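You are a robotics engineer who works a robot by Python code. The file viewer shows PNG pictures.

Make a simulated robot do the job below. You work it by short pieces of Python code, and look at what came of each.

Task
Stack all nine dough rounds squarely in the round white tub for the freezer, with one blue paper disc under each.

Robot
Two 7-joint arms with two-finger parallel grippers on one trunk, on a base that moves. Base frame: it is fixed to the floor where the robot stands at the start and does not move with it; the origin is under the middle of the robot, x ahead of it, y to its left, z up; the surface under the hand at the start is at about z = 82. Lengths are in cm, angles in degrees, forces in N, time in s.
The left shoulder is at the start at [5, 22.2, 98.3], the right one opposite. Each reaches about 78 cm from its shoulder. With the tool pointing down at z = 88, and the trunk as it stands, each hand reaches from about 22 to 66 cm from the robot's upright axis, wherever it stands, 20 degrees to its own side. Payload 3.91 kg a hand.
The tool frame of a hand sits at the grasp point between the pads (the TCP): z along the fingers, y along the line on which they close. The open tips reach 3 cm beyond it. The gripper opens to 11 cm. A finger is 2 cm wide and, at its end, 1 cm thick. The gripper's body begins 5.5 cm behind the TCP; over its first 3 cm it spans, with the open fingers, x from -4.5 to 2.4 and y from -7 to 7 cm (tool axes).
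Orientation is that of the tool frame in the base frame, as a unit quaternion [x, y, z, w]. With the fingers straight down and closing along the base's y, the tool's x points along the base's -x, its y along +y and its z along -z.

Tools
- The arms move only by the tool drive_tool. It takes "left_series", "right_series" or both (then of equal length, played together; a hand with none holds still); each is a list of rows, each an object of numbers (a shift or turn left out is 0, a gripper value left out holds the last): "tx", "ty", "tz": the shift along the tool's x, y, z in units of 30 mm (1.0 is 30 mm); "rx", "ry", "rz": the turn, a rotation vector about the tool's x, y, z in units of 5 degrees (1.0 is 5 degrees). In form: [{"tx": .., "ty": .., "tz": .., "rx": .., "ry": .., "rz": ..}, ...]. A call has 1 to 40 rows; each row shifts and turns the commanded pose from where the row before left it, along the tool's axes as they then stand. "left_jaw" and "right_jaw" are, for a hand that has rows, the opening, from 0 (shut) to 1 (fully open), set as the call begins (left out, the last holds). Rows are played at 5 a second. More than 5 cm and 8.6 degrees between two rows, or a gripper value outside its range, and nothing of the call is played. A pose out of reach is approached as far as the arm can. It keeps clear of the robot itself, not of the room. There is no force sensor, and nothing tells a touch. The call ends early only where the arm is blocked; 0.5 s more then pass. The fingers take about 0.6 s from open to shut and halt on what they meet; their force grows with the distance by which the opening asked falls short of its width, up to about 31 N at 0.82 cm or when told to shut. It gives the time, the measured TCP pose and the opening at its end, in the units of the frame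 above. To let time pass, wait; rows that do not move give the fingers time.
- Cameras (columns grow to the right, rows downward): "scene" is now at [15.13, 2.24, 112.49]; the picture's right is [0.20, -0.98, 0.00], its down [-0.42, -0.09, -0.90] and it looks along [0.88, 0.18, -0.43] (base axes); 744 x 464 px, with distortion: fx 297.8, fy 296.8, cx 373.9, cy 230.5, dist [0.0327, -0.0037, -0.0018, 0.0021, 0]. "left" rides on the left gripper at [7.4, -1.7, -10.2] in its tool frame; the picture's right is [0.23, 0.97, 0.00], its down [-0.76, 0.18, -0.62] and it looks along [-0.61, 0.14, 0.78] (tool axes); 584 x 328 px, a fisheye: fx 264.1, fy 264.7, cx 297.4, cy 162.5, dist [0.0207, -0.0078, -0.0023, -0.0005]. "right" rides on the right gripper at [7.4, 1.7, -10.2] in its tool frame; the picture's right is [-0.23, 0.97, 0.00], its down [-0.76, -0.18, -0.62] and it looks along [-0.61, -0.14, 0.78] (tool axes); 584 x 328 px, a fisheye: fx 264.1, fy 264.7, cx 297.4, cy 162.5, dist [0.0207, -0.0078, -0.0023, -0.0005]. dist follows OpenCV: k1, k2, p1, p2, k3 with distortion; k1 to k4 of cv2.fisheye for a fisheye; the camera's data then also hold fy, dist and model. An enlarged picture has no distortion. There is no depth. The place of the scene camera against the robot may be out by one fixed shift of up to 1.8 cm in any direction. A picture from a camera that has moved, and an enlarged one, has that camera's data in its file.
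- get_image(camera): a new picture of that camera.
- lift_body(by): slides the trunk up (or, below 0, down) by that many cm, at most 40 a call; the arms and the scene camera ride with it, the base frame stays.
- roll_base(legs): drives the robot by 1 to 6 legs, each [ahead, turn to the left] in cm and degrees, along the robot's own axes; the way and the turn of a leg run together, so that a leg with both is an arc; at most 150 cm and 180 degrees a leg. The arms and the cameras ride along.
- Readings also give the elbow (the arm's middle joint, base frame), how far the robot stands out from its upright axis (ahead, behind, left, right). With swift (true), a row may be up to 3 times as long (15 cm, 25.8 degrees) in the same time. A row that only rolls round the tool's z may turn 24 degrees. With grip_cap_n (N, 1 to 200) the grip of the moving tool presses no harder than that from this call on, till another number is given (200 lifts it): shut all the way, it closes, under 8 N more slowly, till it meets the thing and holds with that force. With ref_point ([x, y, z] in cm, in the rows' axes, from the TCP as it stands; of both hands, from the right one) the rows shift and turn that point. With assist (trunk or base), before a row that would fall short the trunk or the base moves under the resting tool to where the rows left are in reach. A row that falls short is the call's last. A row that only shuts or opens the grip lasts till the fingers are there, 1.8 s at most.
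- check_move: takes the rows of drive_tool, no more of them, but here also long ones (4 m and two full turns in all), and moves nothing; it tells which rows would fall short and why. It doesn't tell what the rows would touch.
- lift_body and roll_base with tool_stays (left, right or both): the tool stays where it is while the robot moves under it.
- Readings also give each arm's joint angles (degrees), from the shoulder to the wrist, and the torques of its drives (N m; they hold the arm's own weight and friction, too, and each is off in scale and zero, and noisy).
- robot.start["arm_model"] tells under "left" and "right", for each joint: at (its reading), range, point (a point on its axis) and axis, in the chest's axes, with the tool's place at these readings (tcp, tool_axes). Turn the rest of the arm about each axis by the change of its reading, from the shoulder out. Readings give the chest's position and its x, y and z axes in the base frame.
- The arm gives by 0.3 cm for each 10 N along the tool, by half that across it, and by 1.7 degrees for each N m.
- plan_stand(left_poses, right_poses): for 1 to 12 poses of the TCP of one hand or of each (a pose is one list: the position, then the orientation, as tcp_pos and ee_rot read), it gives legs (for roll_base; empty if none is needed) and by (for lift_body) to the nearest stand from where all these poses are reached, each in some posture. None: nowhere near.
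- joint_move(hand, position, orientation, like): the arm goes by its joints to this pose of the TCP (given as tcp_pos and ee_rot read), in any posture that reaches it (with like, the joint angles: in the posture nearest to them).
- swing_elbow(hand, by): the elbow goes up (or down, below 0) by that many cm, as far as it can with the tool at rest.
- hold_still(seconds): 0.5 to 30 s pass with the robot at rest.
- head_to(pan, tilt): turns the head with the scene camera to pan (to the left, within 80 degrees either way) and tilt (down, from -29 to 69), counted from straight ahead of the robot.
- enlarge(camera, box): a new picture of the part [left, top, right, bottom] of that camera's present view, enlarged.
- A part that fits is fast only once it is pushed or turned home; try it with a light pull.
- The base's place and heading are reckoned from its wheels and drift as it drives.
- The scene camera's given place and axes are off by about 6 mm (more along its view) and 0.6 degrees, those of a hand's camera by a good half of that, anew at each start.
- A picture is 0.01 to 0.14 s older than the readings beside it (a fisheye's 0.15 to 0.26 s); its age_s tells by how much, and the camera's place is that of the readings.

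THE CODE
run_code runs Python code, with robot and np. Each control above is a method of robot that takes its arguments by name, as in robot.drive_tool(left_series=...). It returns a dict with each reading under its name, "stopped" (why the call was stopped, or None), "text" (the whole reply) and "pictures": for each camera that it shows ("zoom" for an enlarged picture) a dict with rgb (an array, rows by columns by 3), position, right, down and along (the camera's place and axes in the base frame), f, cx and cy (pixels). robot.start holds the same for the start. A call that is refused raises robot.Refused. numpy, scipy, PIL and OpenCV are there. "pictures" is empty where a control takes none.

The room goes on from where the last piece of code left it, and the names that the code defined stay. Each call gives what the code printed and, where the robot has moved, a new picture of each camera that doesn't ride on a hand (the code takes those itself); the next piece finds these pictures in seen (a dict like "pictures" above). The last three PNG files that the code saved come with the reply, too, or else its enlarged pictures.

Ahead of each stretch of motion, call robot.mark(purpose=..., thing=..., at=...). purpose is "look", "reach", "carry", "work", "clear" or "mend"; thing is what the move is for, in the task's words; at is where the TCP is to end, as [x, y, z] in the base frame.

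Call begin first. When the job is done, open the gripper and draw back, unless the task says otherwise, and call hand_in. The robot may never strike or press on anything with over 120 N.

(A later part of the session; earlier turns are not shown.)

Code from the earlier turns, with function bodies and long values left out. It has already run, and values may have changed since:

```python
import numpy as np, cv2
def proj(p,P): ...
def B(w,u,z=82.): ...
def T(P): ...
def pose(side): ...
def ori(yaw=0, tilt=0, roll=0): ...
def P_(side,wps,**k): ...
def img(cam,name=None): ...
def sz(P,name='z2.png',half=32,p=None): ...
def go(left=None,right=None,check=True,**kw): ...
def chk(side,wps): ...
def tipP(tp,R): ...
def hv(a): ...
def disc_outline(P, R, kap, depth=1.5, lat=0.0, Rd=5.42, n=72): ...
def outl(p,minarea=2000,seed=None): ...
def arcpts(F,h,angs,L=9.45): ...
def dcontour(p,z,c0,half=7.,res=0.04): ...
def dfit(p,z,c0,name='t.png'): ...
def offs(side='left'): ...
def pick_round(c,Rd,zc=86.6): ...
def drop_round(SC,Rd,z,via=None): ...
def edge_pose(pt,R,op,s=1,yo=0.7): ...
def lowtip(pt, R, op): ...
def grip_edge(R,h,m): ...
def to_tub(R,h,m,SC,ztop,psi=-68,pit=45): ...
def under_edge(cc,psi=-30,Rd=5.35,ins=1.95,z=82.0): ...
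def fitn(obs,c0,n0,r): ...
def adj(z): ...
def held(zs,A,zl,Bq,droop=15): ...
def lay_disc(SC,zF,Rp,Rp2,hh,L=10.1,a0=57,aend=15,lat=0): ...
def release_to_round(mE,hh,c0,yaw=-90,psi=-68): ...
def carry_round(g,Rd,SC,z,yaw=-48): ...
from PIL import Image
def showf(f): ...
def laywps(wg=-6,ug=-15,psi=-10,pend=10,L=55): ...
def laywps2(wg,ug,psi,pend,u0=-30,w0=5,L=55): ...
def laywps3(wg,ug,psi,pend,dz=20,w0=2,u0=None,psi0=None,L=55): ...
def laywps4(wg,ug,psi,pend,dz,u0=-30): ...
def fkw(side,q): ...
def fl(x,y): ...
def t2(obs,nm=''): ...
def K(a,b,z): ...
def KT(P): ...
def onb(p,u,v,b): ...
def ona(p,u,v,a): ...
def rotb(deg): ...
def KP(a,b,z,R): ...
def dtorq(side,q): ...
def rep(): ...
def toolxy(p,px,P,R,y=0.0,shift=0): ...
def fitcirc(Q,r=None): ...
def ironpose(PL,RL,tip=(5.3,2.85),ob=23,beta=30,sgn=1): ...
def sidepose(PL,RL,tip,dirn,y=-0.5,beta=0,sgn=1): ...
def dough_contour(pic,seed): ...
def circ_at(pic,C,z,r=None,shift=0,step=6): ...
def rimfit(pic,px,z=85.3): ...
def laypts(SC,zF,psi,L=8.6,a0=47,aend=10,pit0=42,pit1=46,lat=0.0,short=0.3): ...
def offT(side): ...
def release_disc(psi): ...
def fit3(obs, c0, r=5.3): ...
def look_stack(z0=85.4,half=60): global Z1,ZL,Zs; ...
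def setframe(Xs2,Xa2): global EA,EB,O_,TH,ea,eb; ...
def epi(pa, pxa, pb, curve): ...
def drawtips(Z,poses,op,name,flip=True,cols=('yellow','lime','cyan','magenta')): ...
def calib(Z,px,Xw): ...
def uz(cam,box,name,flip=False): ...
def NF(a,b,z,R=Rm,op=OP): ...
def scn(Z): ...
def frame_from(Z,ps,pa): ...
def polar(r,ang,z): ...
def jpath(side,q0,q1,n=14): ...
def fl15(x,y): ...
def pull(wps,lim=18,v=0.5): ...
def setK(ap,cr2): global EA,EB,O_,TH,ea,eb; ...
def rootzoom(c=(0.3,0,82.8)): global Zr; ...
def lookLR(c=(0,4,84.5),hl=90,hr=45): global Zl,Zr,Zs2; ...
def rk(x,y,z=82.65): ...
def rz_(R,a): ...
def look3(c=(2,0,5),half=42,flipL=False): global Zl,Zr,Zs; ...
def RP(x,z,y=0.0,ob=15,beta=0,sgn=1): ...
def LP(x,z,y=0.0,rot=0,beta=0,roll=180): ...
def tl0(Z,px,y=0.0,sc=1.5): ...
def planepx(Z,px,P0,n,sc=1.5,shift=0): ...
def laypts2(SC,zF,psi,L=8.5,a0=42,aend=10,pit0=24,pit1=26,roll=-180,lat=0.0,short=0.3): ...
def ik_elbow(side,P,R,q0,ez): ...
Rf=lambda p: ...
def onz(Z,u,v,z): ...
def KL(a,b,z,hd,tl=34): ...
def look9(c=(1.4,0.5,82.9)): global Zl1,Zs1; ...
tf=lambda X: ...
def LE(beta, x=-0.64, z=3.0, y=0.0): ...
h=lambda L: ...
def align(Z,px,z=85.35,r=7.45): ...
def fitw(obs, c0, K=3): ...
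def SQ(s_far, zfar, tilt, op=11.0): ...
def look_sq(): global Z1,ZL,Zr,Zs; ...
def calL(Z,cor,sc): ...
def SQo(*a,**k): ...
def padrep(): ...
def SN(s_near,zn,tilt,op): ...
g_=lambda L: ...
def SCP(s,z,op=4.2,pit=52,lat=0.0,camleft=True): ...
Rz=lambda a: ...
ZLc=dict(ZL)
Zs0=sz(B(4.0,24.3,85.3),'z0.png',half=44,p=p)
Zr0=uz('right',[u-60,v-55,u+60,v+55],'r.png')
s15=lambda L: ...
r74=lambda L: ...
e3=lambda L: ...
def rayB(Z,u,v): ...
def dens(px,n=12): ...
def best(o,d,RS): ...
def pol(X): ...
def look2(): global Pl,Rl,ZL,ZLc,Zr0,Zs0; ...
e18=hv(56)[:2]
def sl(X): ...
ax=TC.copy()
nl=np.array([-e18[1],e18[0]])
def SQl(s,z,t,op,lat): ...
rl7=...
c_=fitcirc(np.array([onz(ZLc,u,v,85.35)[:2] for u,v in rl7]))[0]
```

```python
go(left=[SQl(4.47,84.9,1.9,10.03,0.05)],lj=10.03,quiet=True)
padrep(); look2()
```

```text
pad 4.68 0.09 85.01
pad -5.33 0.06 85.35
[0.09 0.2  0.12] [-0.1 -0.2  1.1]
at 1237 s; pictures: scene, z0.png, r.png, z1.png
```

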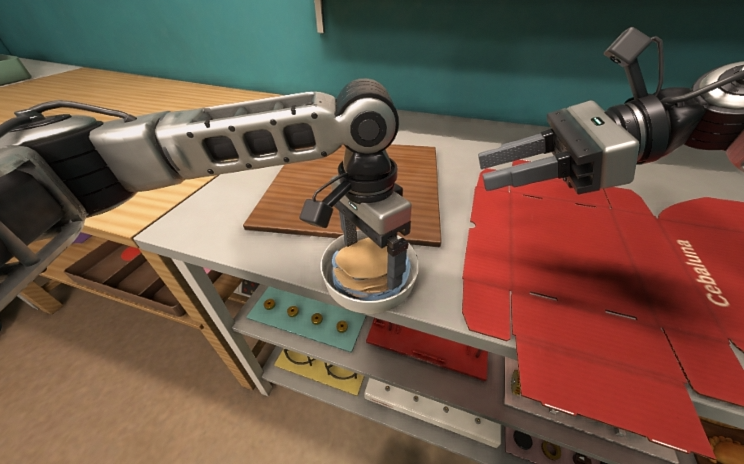

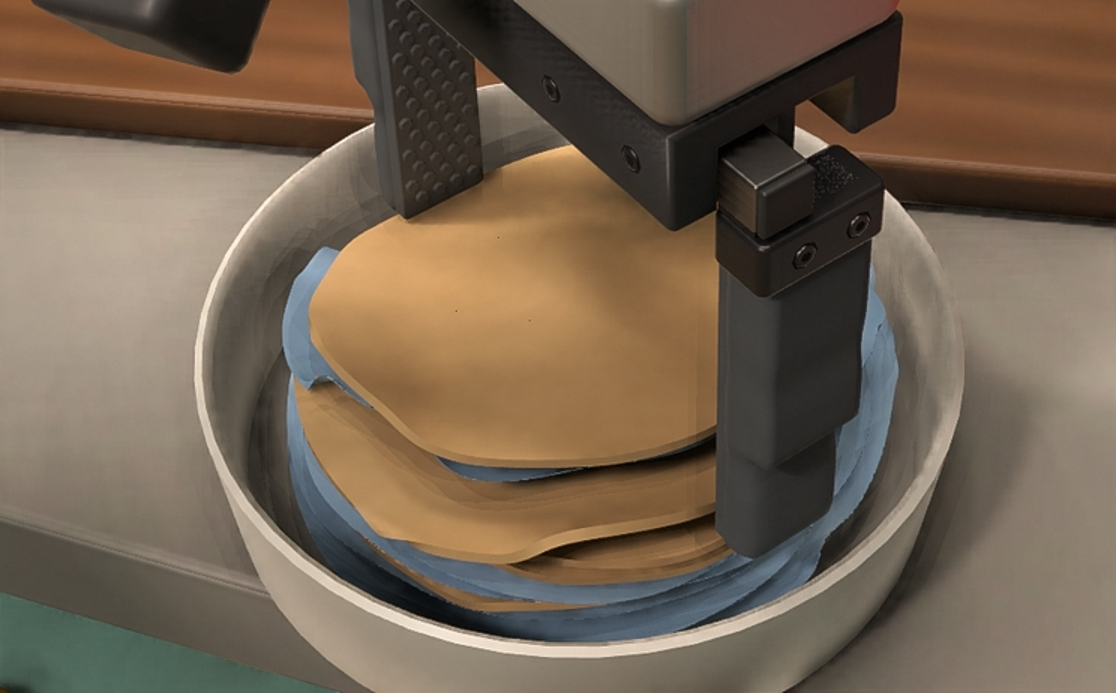

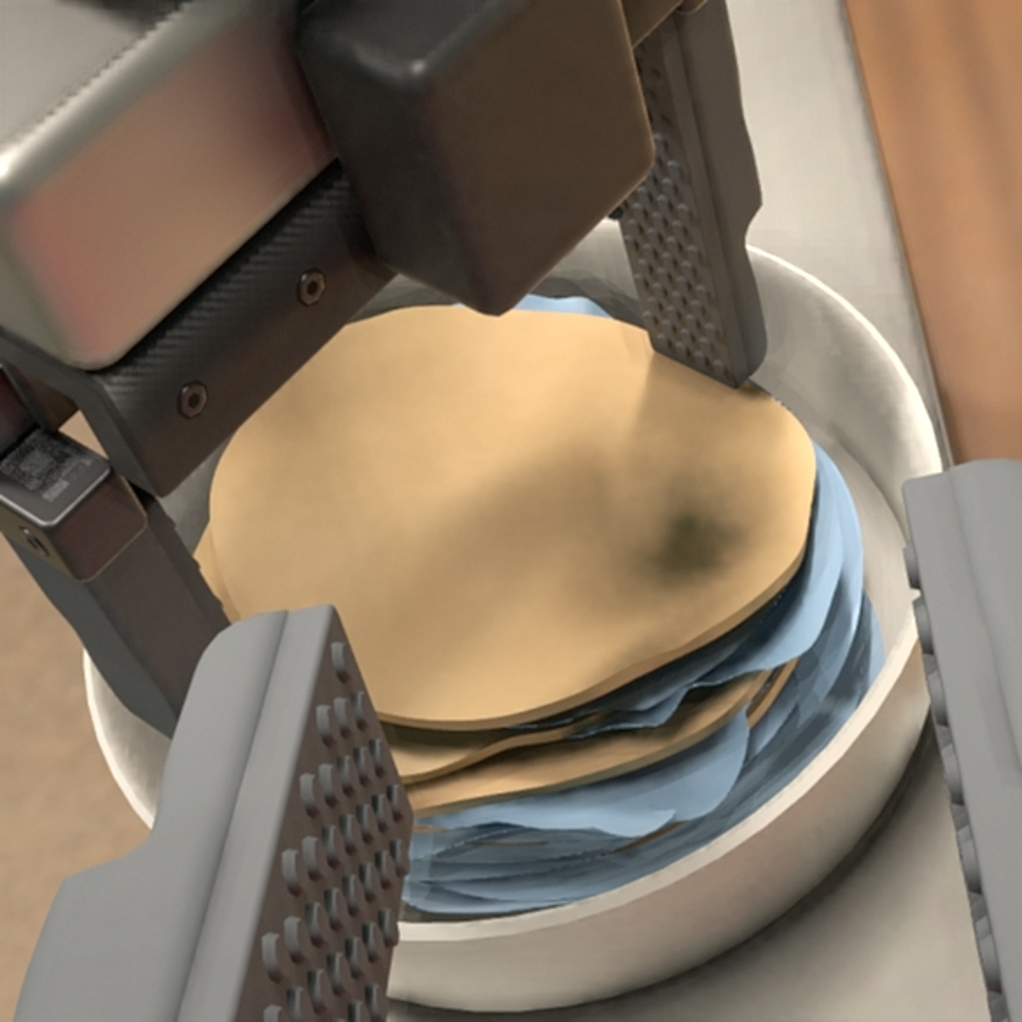

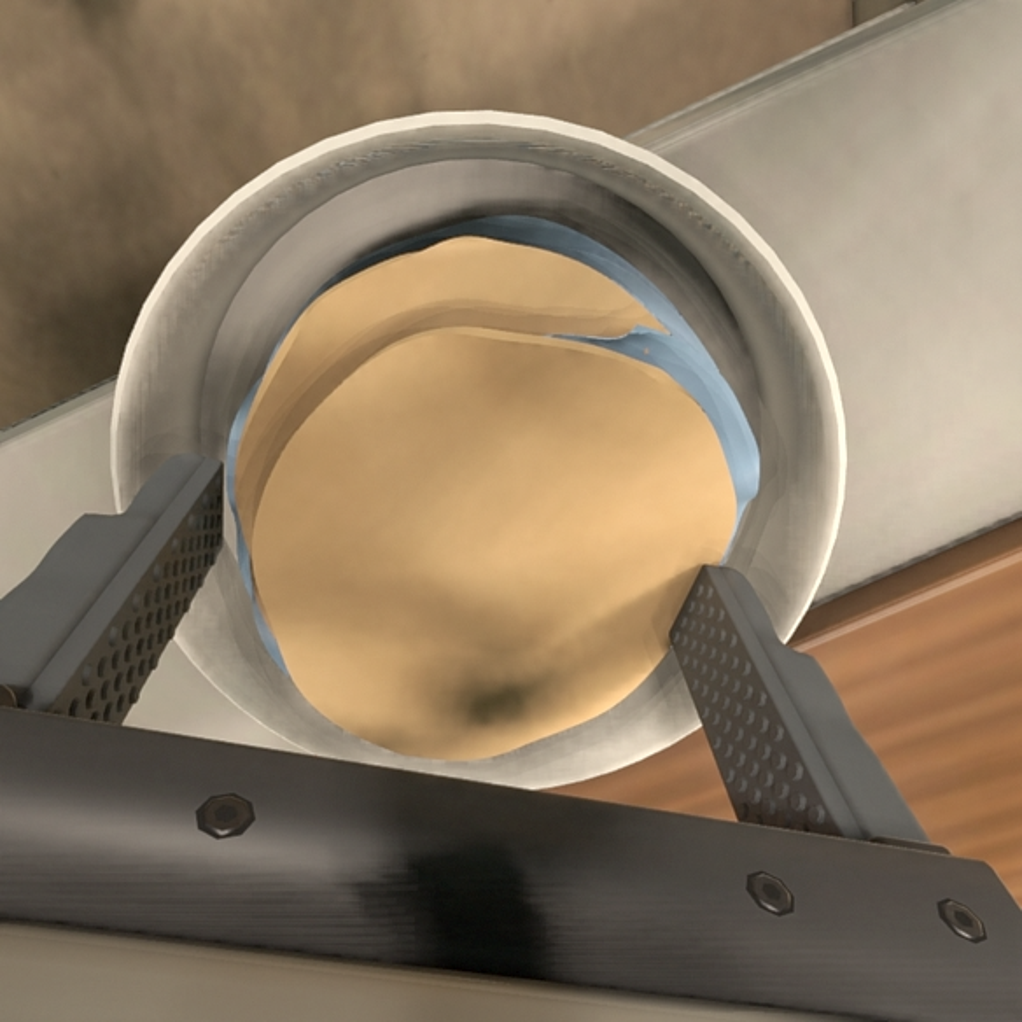

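```python
w0=SQl(4.9,86.2,0.5,11,0.05); w1=SQl(5.3,87.2,0,11,0.05)
w0=SQl(4.75,86.0,0.5,10.03,0.05)
ax=np.array([5.33,23.7]); cc=np.r_[ax,7.35]; TC=ax.copy()
Rq=ori(-75,0); e18=hv(15)[:2]; nl=np.array([-e18[1],e18[0]])
go(left=P_('left',[w0],v=0.6),quiet=True)
pth=P_('left',[w1,SQ(5.6,86.9,3,op=11)],v=0.9,va=7,blend=0.2)
go(left=pth,lj=11,quiet=True)
padrep(); look2()
```

```text
pad 5.64 0.14 86.89
pad -5.35 0.13 87.49
[0.   0.15 0.01] [ 1.1 -1.8  0.3]
at 1240 s; pictures: scene, z0.png, r.png, z1.png
```

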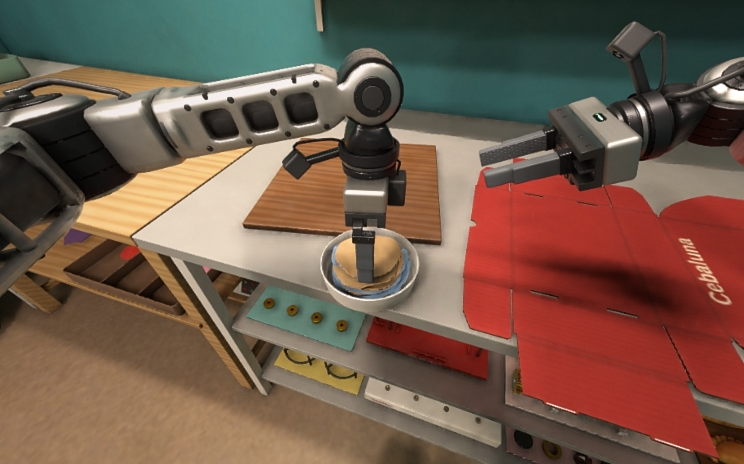

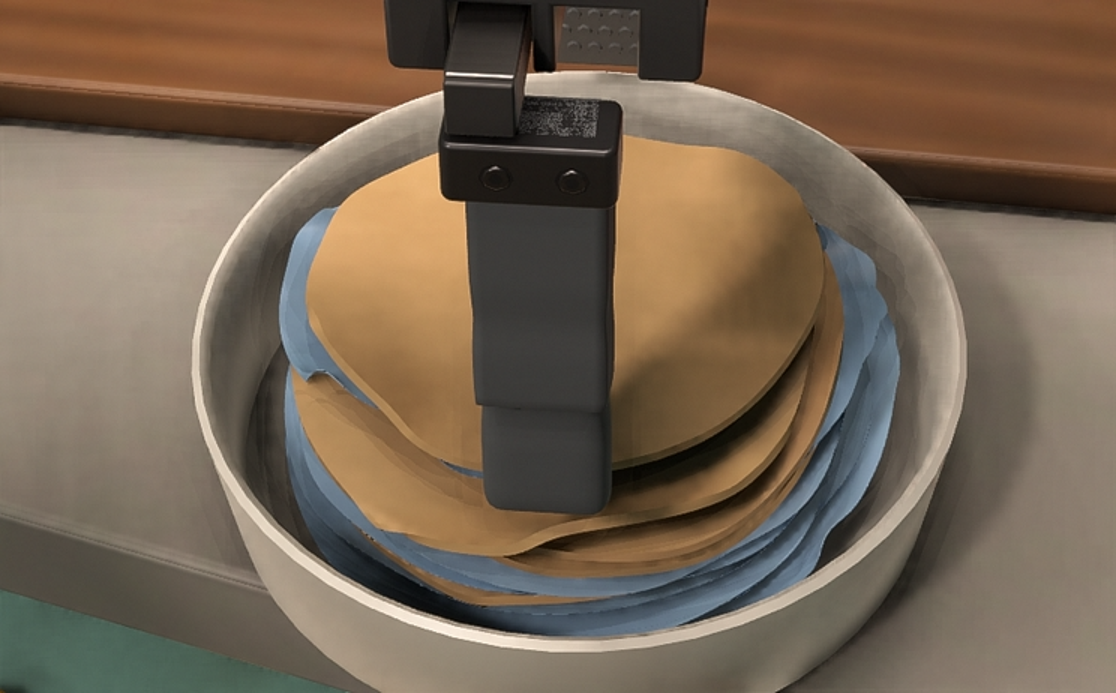

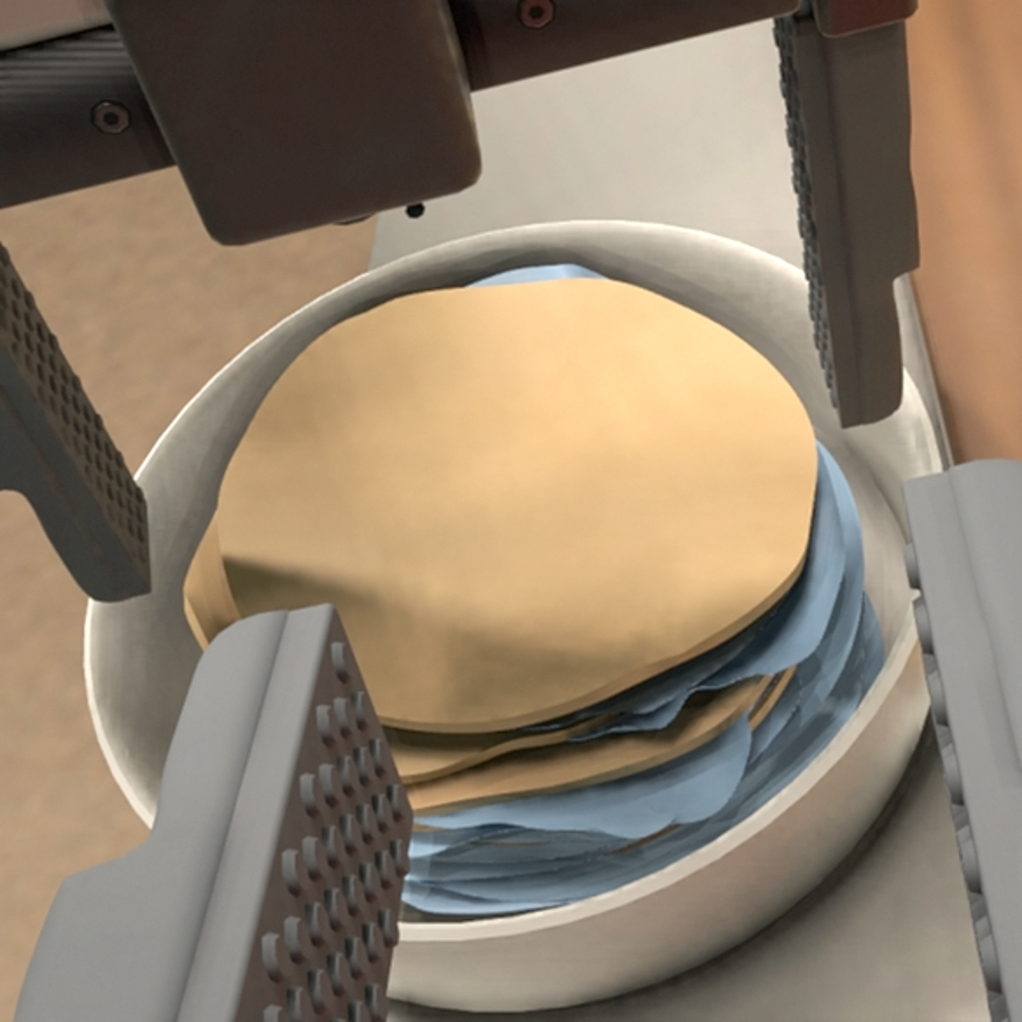

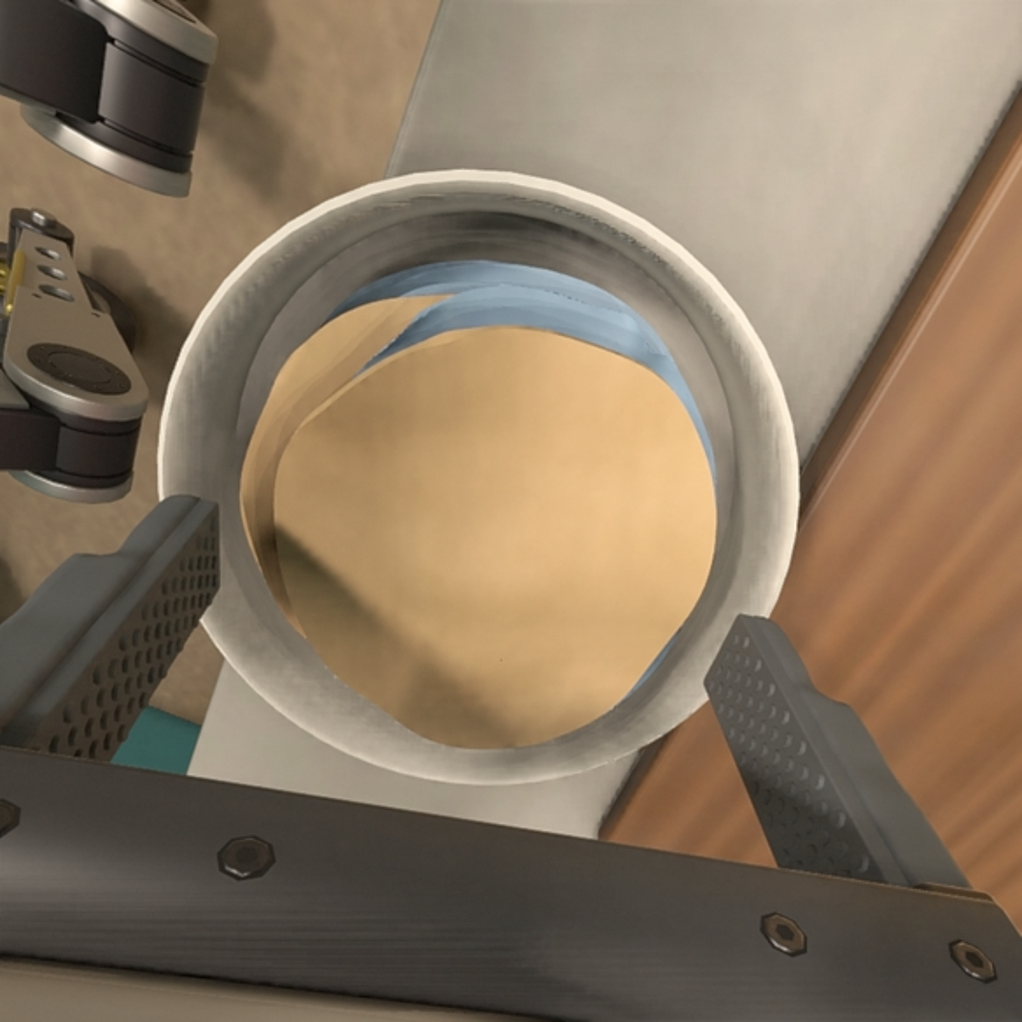

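```python
rl8=r74([(158,470),(170,380),(210,298),(280,228),(370,183),(465,169),(555,180),(640,215),(720,280),(780,370),(800,480),(792,550),(772,612),(690,715),(600,765),(490,785),(390,772),(300,735),(240,685),(205,635)])
c_=fitcirc(np.array([onz(ZLc,u,v,85.35)[:2] for u,v in rl8]))[0]; print(c_); TC=c_[:2].copy()
rs=s15([(192,365),(208,280),(255,204),(325,143),(420,96),(720,88),(820,127),(900,192),(950,272),(967,365),(948,455),(888,542),(798,605),(698,639),(568,653),(456,640),(354,601),(264,537),(210,455)])
As=align(Zs0,rs,z=85.35,r=7.38); Al=align(ZLc,rl8,z=85.35,r=7.38)
Ar=align(Zr0,r74([(83,660),(92,735),(148,822),(135,475),(200,395),(290,318),(400,258),(500,230),(600,220),(700,231),(800,268),(905,372),(942,465),(915,660),(845,760),(750,843),(640,903),(520,936),(420,940)]),z=85.35,r=7.38)
r8l=r74([(303,636),(270,590),(248,535),(240,490),(246,450),(262,410),(272,378),(300,345),(340,317),(380,301),(420,295),(450,295)])
r8s=s15([(290,372),(297,410),(318,455),(348,497),(380,528),(430,540),(470,547),(510,545),(540,532),(570,521),(620,512),(680,504),(725,485),(765,455),(793,415),(808,345)])
r8r=r74([(212,525),(192,565),(184,595),(190,622),(203,648),(405,777),(440,773),(480,752),(500,743),(560,732),(610,716)])
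RS=[rayB(As,*p) for p in dens(r8s)]
for p_ in r8l:
    dist,X=best(*rayB(Al,*p_),RS); print(round(dist,2),[float(x) for x in pol(X)])
f8=fitw([(Ar,r8r),(Al,r8l),(As,r8s)],[4.7,23.9,85.6],K=3); print('r8',f8[0][:4],f8[0][:2]-TC,f8[2])
r9l=r74([(274,520),(278,460),(305,415),(360,375),(420,343),(500,325),(570,336),(640,365),(690,415),(714,480),(715,540),(695,605),(655,662),(610,708),(550,740),(480,748),(430,738),(380,712),(320,655),(285,590)])
r9s=s15([(305,300),(312,255),(332,215),(360,187),(420,160),(640,139),(700,146),(755,157),(795,190),(818,235),(824,275),(812,320),(775,378),(730,420),(680,448),(630,463),(460,460),(420,444),(380,405),(330,355)])
r9r=r74([(217,520),(222,560),(238,612),(228,465),(265,395),(310,343),(380,304),(450,288),(520,283),(600,278),(660,296),(720,326),(775,370),(808,420),(818,470),(811,540),(792,585),(745,628),(680,659),(610,687),(530,713),(450,724),(380,716)])
f9=fitw([(Ar,r9r),(Al,r9l),(As,r9s)],[5.6,24.0,86.2],K=3); print('r9',f9[0][:4],f9[0][:2]-TC,f9[2])
print([[float(x) for x in pol(X)] for X in f9[1]])
```

```text
[ 5.29 23.46  7.46]
[ 1.05 -0.55 -0.44] 0.05
[ 0.02 -0.07 -0.15] 0.06
[ 0.19 -0.25 -0.14] 0.04
0.02 [233.0, 4.77, 85.6]
0.02 [215.0, 4.88, 85.79]
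0.03 [198.0, 5.08, 85.95]
0.02 [189.0, 5.37, 85.7]
0.02 [180.0, 5.5, 85.39]
0.01 [171.0, 5.54, 85.16]
0.02 [164.0, 5.7, 85.12]
0.01 [155.0, 5.71, 85.15]
0.01 [144.0, 5.69, 85.41]
0.0 [134.0, 5.67, 85.7]
0.0 [127.0, 5.58, 85.36]
0.03 [121.0, 5.53, 85.43]
r8 [ 4.69 23.84 85.28  4.86] [-0.6   0.38] 0.07
r9 [ 5.71 23.99 86.18  4.93] [0.42 0.53] 0.07
[[6.0, 5.44, 85.4], [33.0, 5.61, 85.2], [58.0, 5.57, 85.5], [86.0, 5.46, 86.0], [113.0, 5.14, 86.4], [142.0, 4.93, 86.7], [173.0, 4.62, 86.6], [207.0, 4.35, 86.4], [242.0, 4.25, 86.4], [275.0, 4.38, 86.7], [308.0, 4.76, 86.7], [337.0, 5.1, 86.0]]
at 1240 s; pictures: none, as the robot has not moved
```

```python
Zz=sz(B(3.5,20.5,85.0),'z0.png',half=30); im=Image.open('z0.png'); im.resize((im.width*3//2,im.height*3//2),Image.BICUBIC).save('z0.png')
pR=img('right'); u,v=proj(pR,B(8,20.5,85))[0]; Zr1=uz('right',[u-36,v-36,u+36,v+36],'r.png'); im=Image.open('r.png'); im.resize((im.width*7//4,im.height*7//4),Image.BICUBIC).save('r.png')
L=img('left'); u,v=proj(L,B(5.4,26.5,85))[0]; ZL1=uz('left',[u-85,v-70,u+85,v+70],'z1.png'); im=Image.open('z1.png'); print(im.size); im.resize((im.width*7//4,im.height*7//4),Image.BICUBIC).save('z1.png')
```

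```text
(584, 584)
at 1240 s; pictures: z0.png, r.png, z1.png
```

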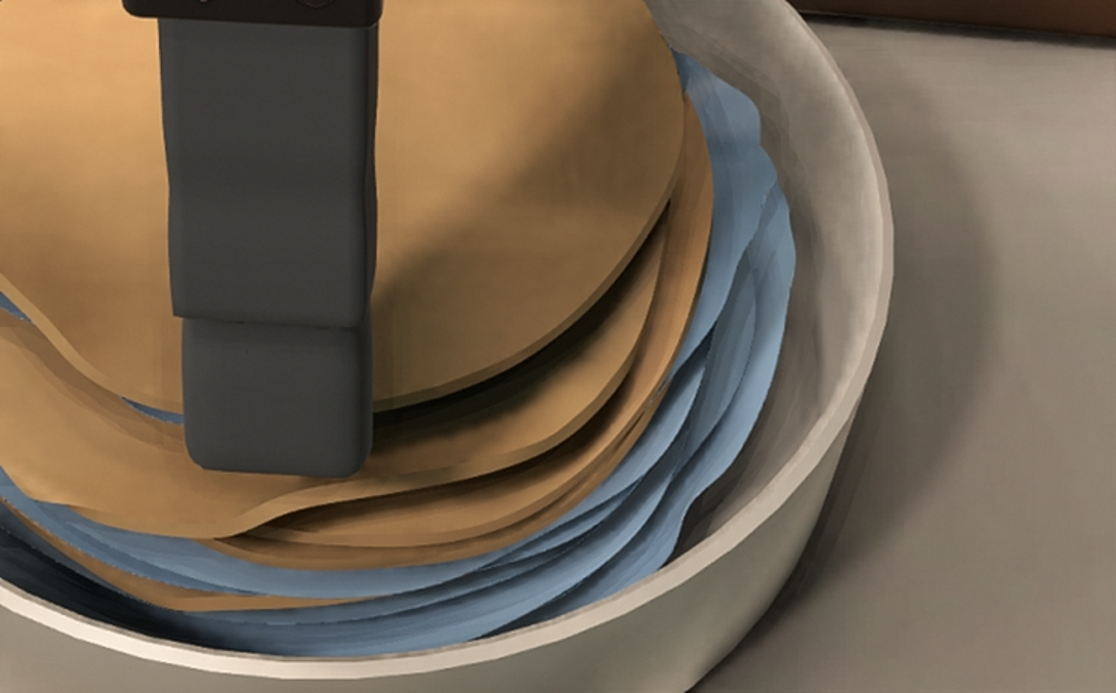

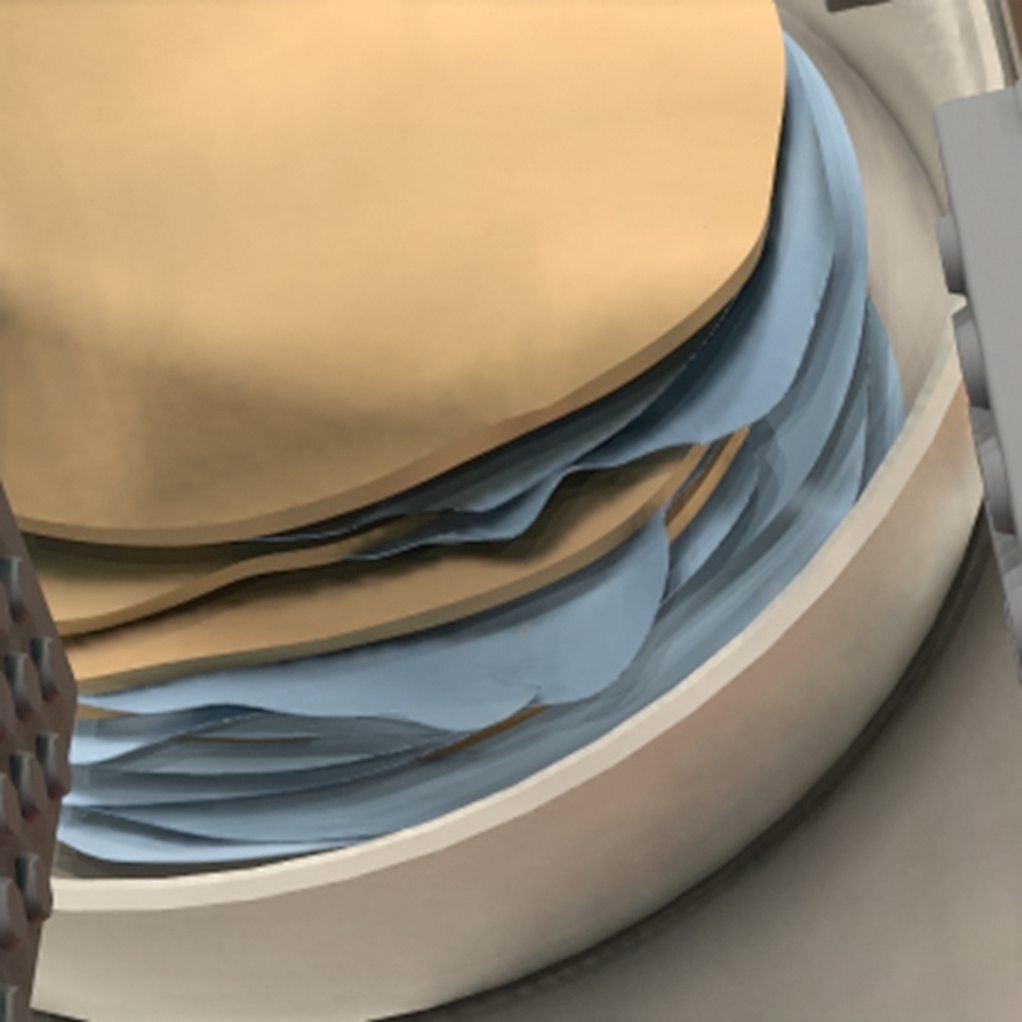

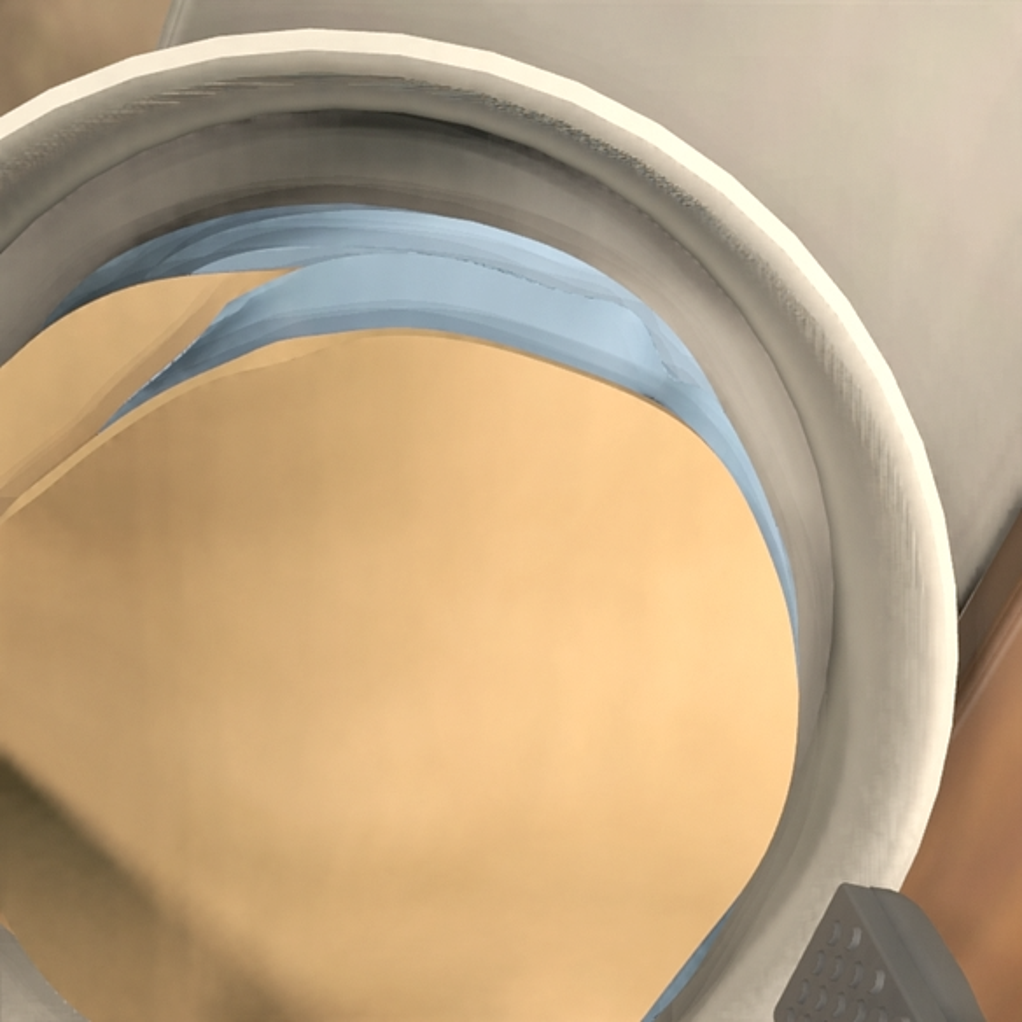

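```python
Zz2=dict(Zz); Zz2['position']=As['position']; Zr2=dict(Zr1); Zr2['position']=Ar['position']
r7s=s15([(250,533),(300,538),(360,542),(430,540),(490,522),(550,492),(600,450),(640,400),(675,345),(700,270),(710,200),(706,150),(690,105)])
r7r=r74([(78,682),(160,672),(260,648),(380,622),(480,588),(570,550),(640,510),(675,480),(700,450)])
RS=[rayB(Zz2,*p) for p in dens(r7s)]
for p_ in r7r:
    dist,X=best(*rayB(Zr2,*p_),RS); print(round(dist,2),[float(x) for x in pol(X)])
f7=fitw([(Zr2,r7r),(Zz2,r7s)],[5.6,23.6,85.2],K=3); print('r7',f7[0][:4],f7[0][:2]-TC,f7[2])
print([[float(x) for x in pol(X)] for X in f7[1]])
for nme,px,z in (('r6',s15([(220,541),(290,562),(360,565),(450,558),(520,532),(570,495)]),84.6),('r5',s15([(0,510),(80,565),(170,603),(260,603),(350,600)]),84.0)):
    for zz in (z-0.3,z,z+0.3): print(nme,zz,[[float(x) for x in pol(onz(Zz2,*p_,zz))][:2] for p_ in px])
```

```text
0.0 [259.0, 4.83, 84.85]
0.0 [270.0, 4.87, 85.18]
0.01 [282.0, 4.91, 85.46]
0.01 [294.0, 4.99, 85.42]
0.01 [304.0, 5.08, 85.35]
0.37 [314.0, 5.15, 85.15]
0.9 [322.0, 5.24, 85.0]
1.25 [327.0, 5.3, 85.0]
1.57 [331.0, 5.35, 85.07]
r7 [ 5.56 23.45 84.91  5.03] [ 0.27 -0.01] 0.03
[[0.0, 5.41, 84.9], [28.0, 5.36, 85.6], [57.0, 5.17, 85.6], [86.0, 4.95, 84.6], [117.0, 4.77, 84.1], [148.0, 4.81, 84.6], [180.0, 4.89, 84.8], [211.0, 4.91, 84.5], [243.0, 4.88, 84.6], [274.0, 4.87, 85.3], [303.0, 5.05, 85.4], [331.0, 5.28, 84.9]]
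r6 84.3 [[183.0, 4.81], [194.0, 4.97], [204.0, 5.02], [216.0, 5.13], [227.0, 5.1], [236.0, 4.97]]
r6 84.6 [[184.0, 5.02], [194.0, 5.19], [203.0, 5.24], [215.0, 5.34], [225.0, 5.29], [234.0, 5.14]]
r6 84.89999999999999 [[185.0, 5.24], [194.0, 5.41], [203.0, 5.46], [214.0, 5.55], [224.0, 5.49], [233.0, 5.32]]
r5 83.7 [[151.0, 5.52], [165.0, 5.47], [178.0, 5.46], [190.0, 5.18], [202.0, 5.08]]
r5 84.0 [[153.0, 5.65], [166.0, 5.64], [179.0, 5.65], [190.0, 5.39], [202.0, 5.3]]
r5 84.3 [[155.0, 5.78], [168.0, 5.81], [180.0, 5.85], [191.0, 5.6], [202.0, 5.52]]
at 1240 s; pictures: none, as the robot has not moved
```

```python
ax=np.array([5.29,23.6]); cc=np.r_[ax,7.35]; TC=ax.copy()
Rq=ori(-85,0); e18=hv(5)[:2]; nl=np.array([-e18[1],e18[0]])
go(left=P_('left',[SQl(5.65,85.95,6.5,11,-0.05)],v=0.6,va=5),quiet=True)
padrep()
Pl,Rl=pose('left'); pf=T(Pl+Rl@np.array([0,5.5,3.0])); ds=5.74-(pf[:2]-ax)@e18; dl=0.05-(pf[:2]-ax)@nl; print(ds,dl)
s0=5.65+ds; l0=-0.05+dl
go(left=P_('left',[SQl(s0,84.85,7.5,11,l0)],v=0.4,va=3),quiet=True)
padrep(); look2()
```

```text
pad 5.77 0.04 86.04
pad -5.17 0.08 87.27
[0.1  0.13 0.09] [ 0.  -0.8 -0.3]
-0.022784618909415855 0.005630562136195359
pad 5.87 0.16 84.9
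pad -5.05 0.2 86.31
[0.21 0.24 0.04] [ 1.1 -1.6  0.1]
at 1243 s; pictures: scene, z0.png, r.png, z1.png
```

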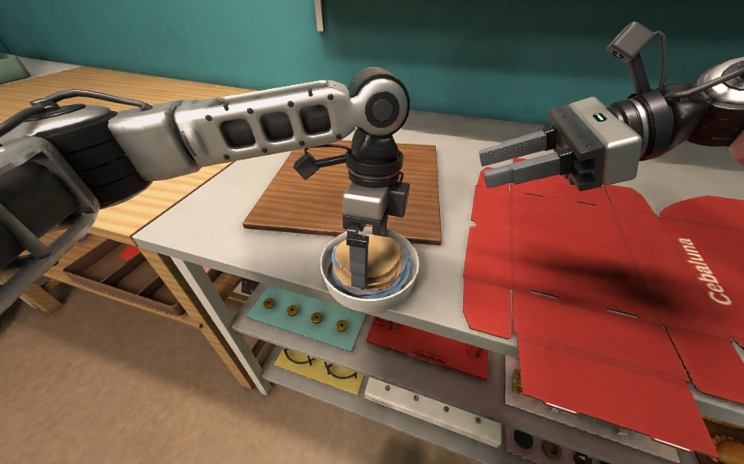

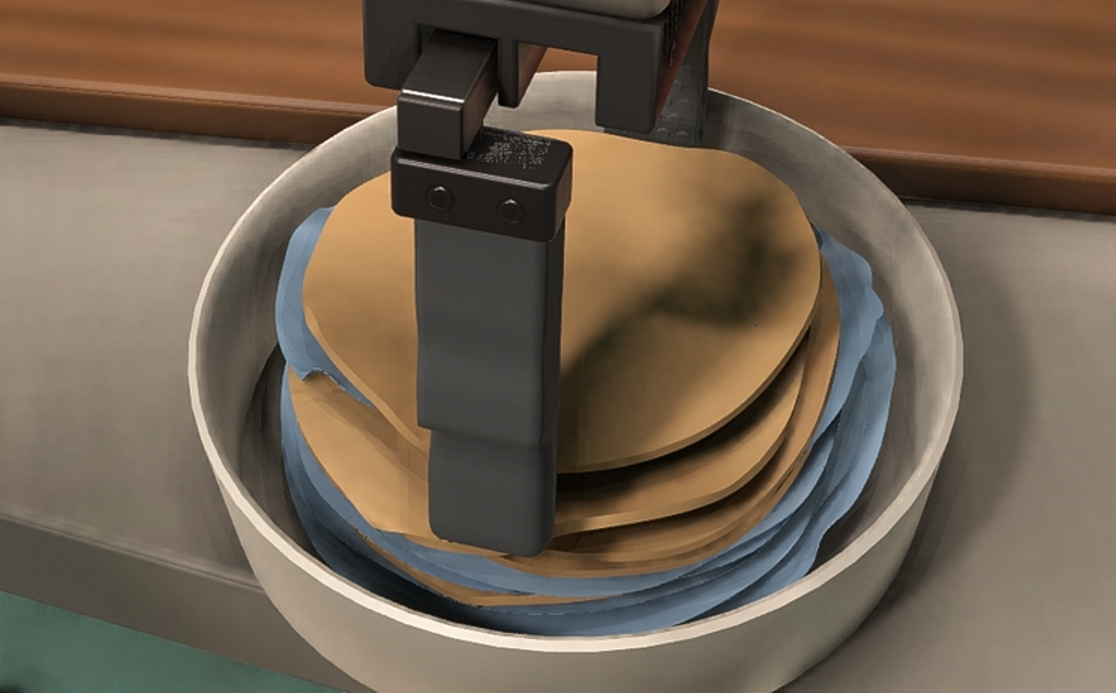

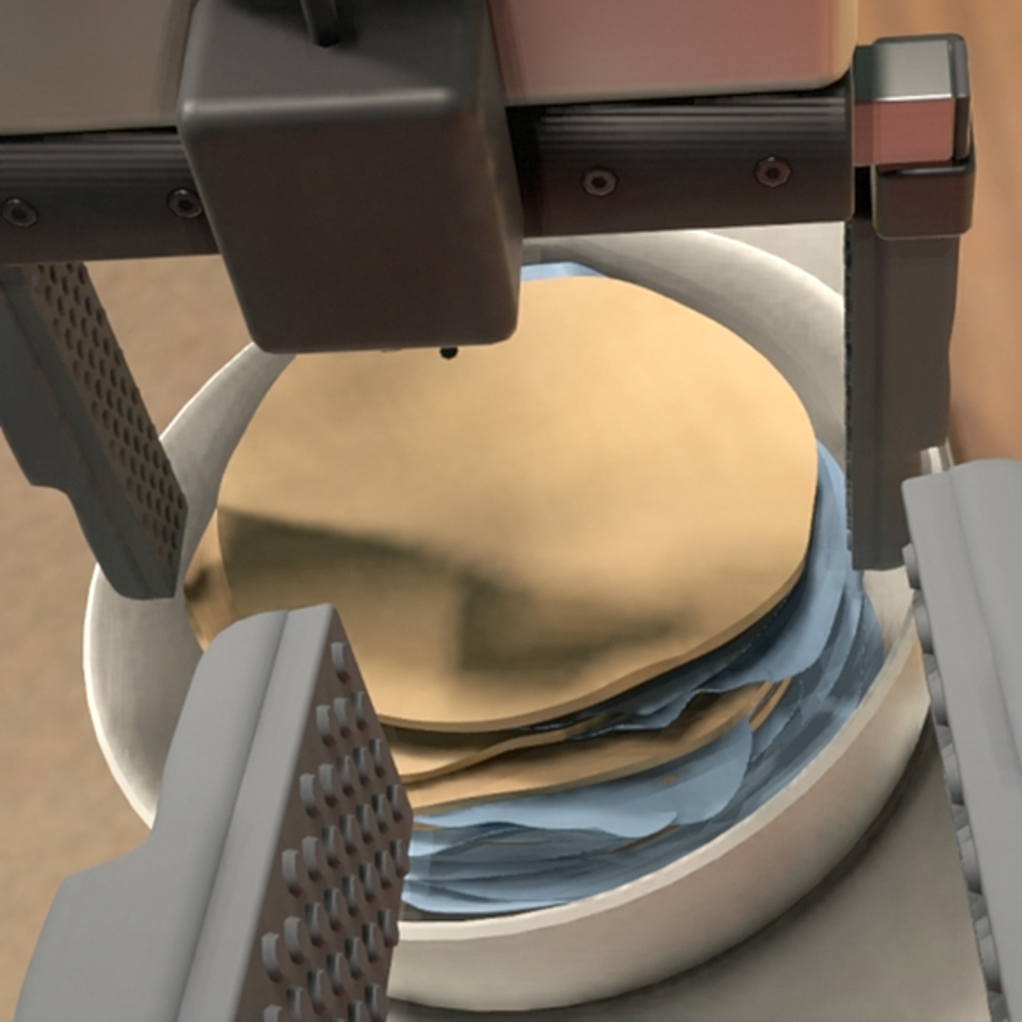

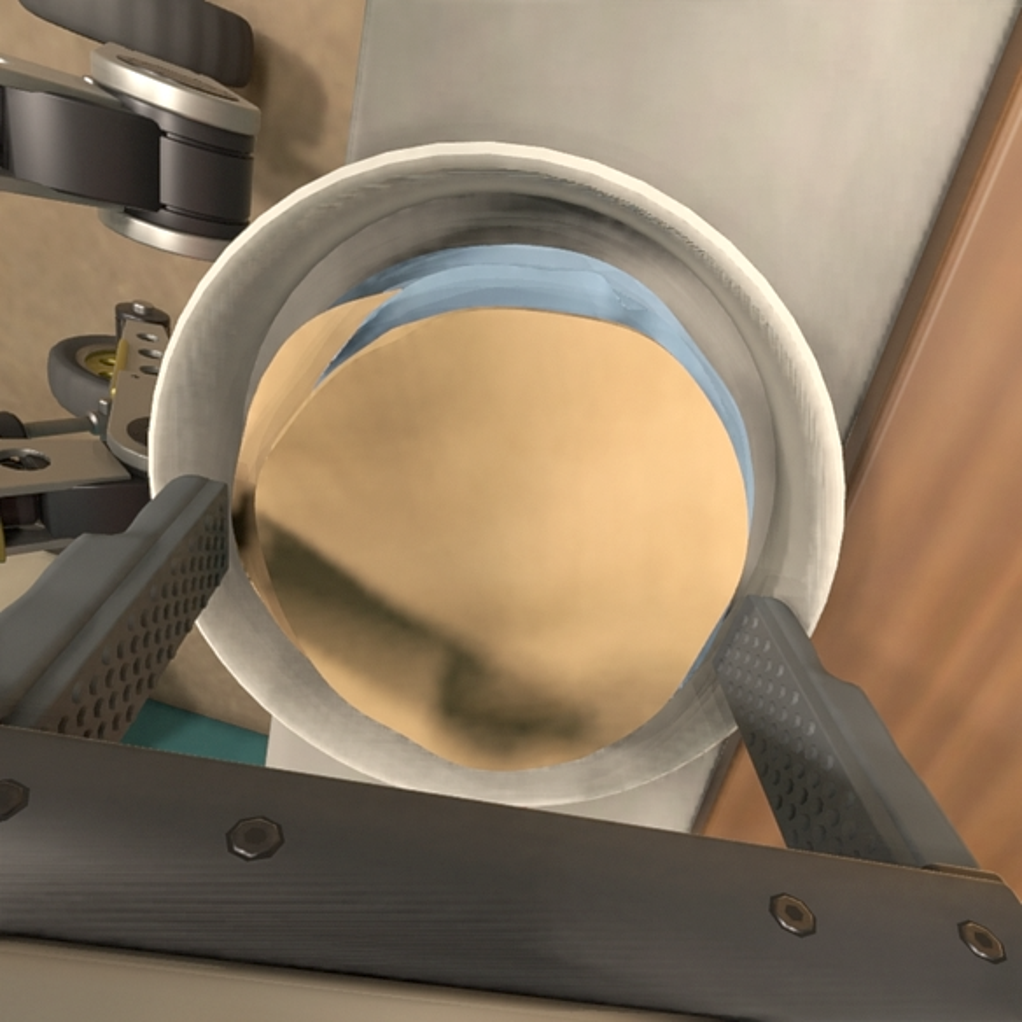

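```python
go(left=P_('left',[SQl(s0-0.72,84.9,6.0,11,l0-0.1)],v=0.25,va=2),quiet=True)
padrep(); look2()
```

```text
pad 5.11 0.1 85.02
pad -5.84 0.12 86.2
[0.18 0.28 0.13] [ 1.7 -1.5  0.7]
at 1244 s; pictures: scene, z0.png, r.png, z1.png
```

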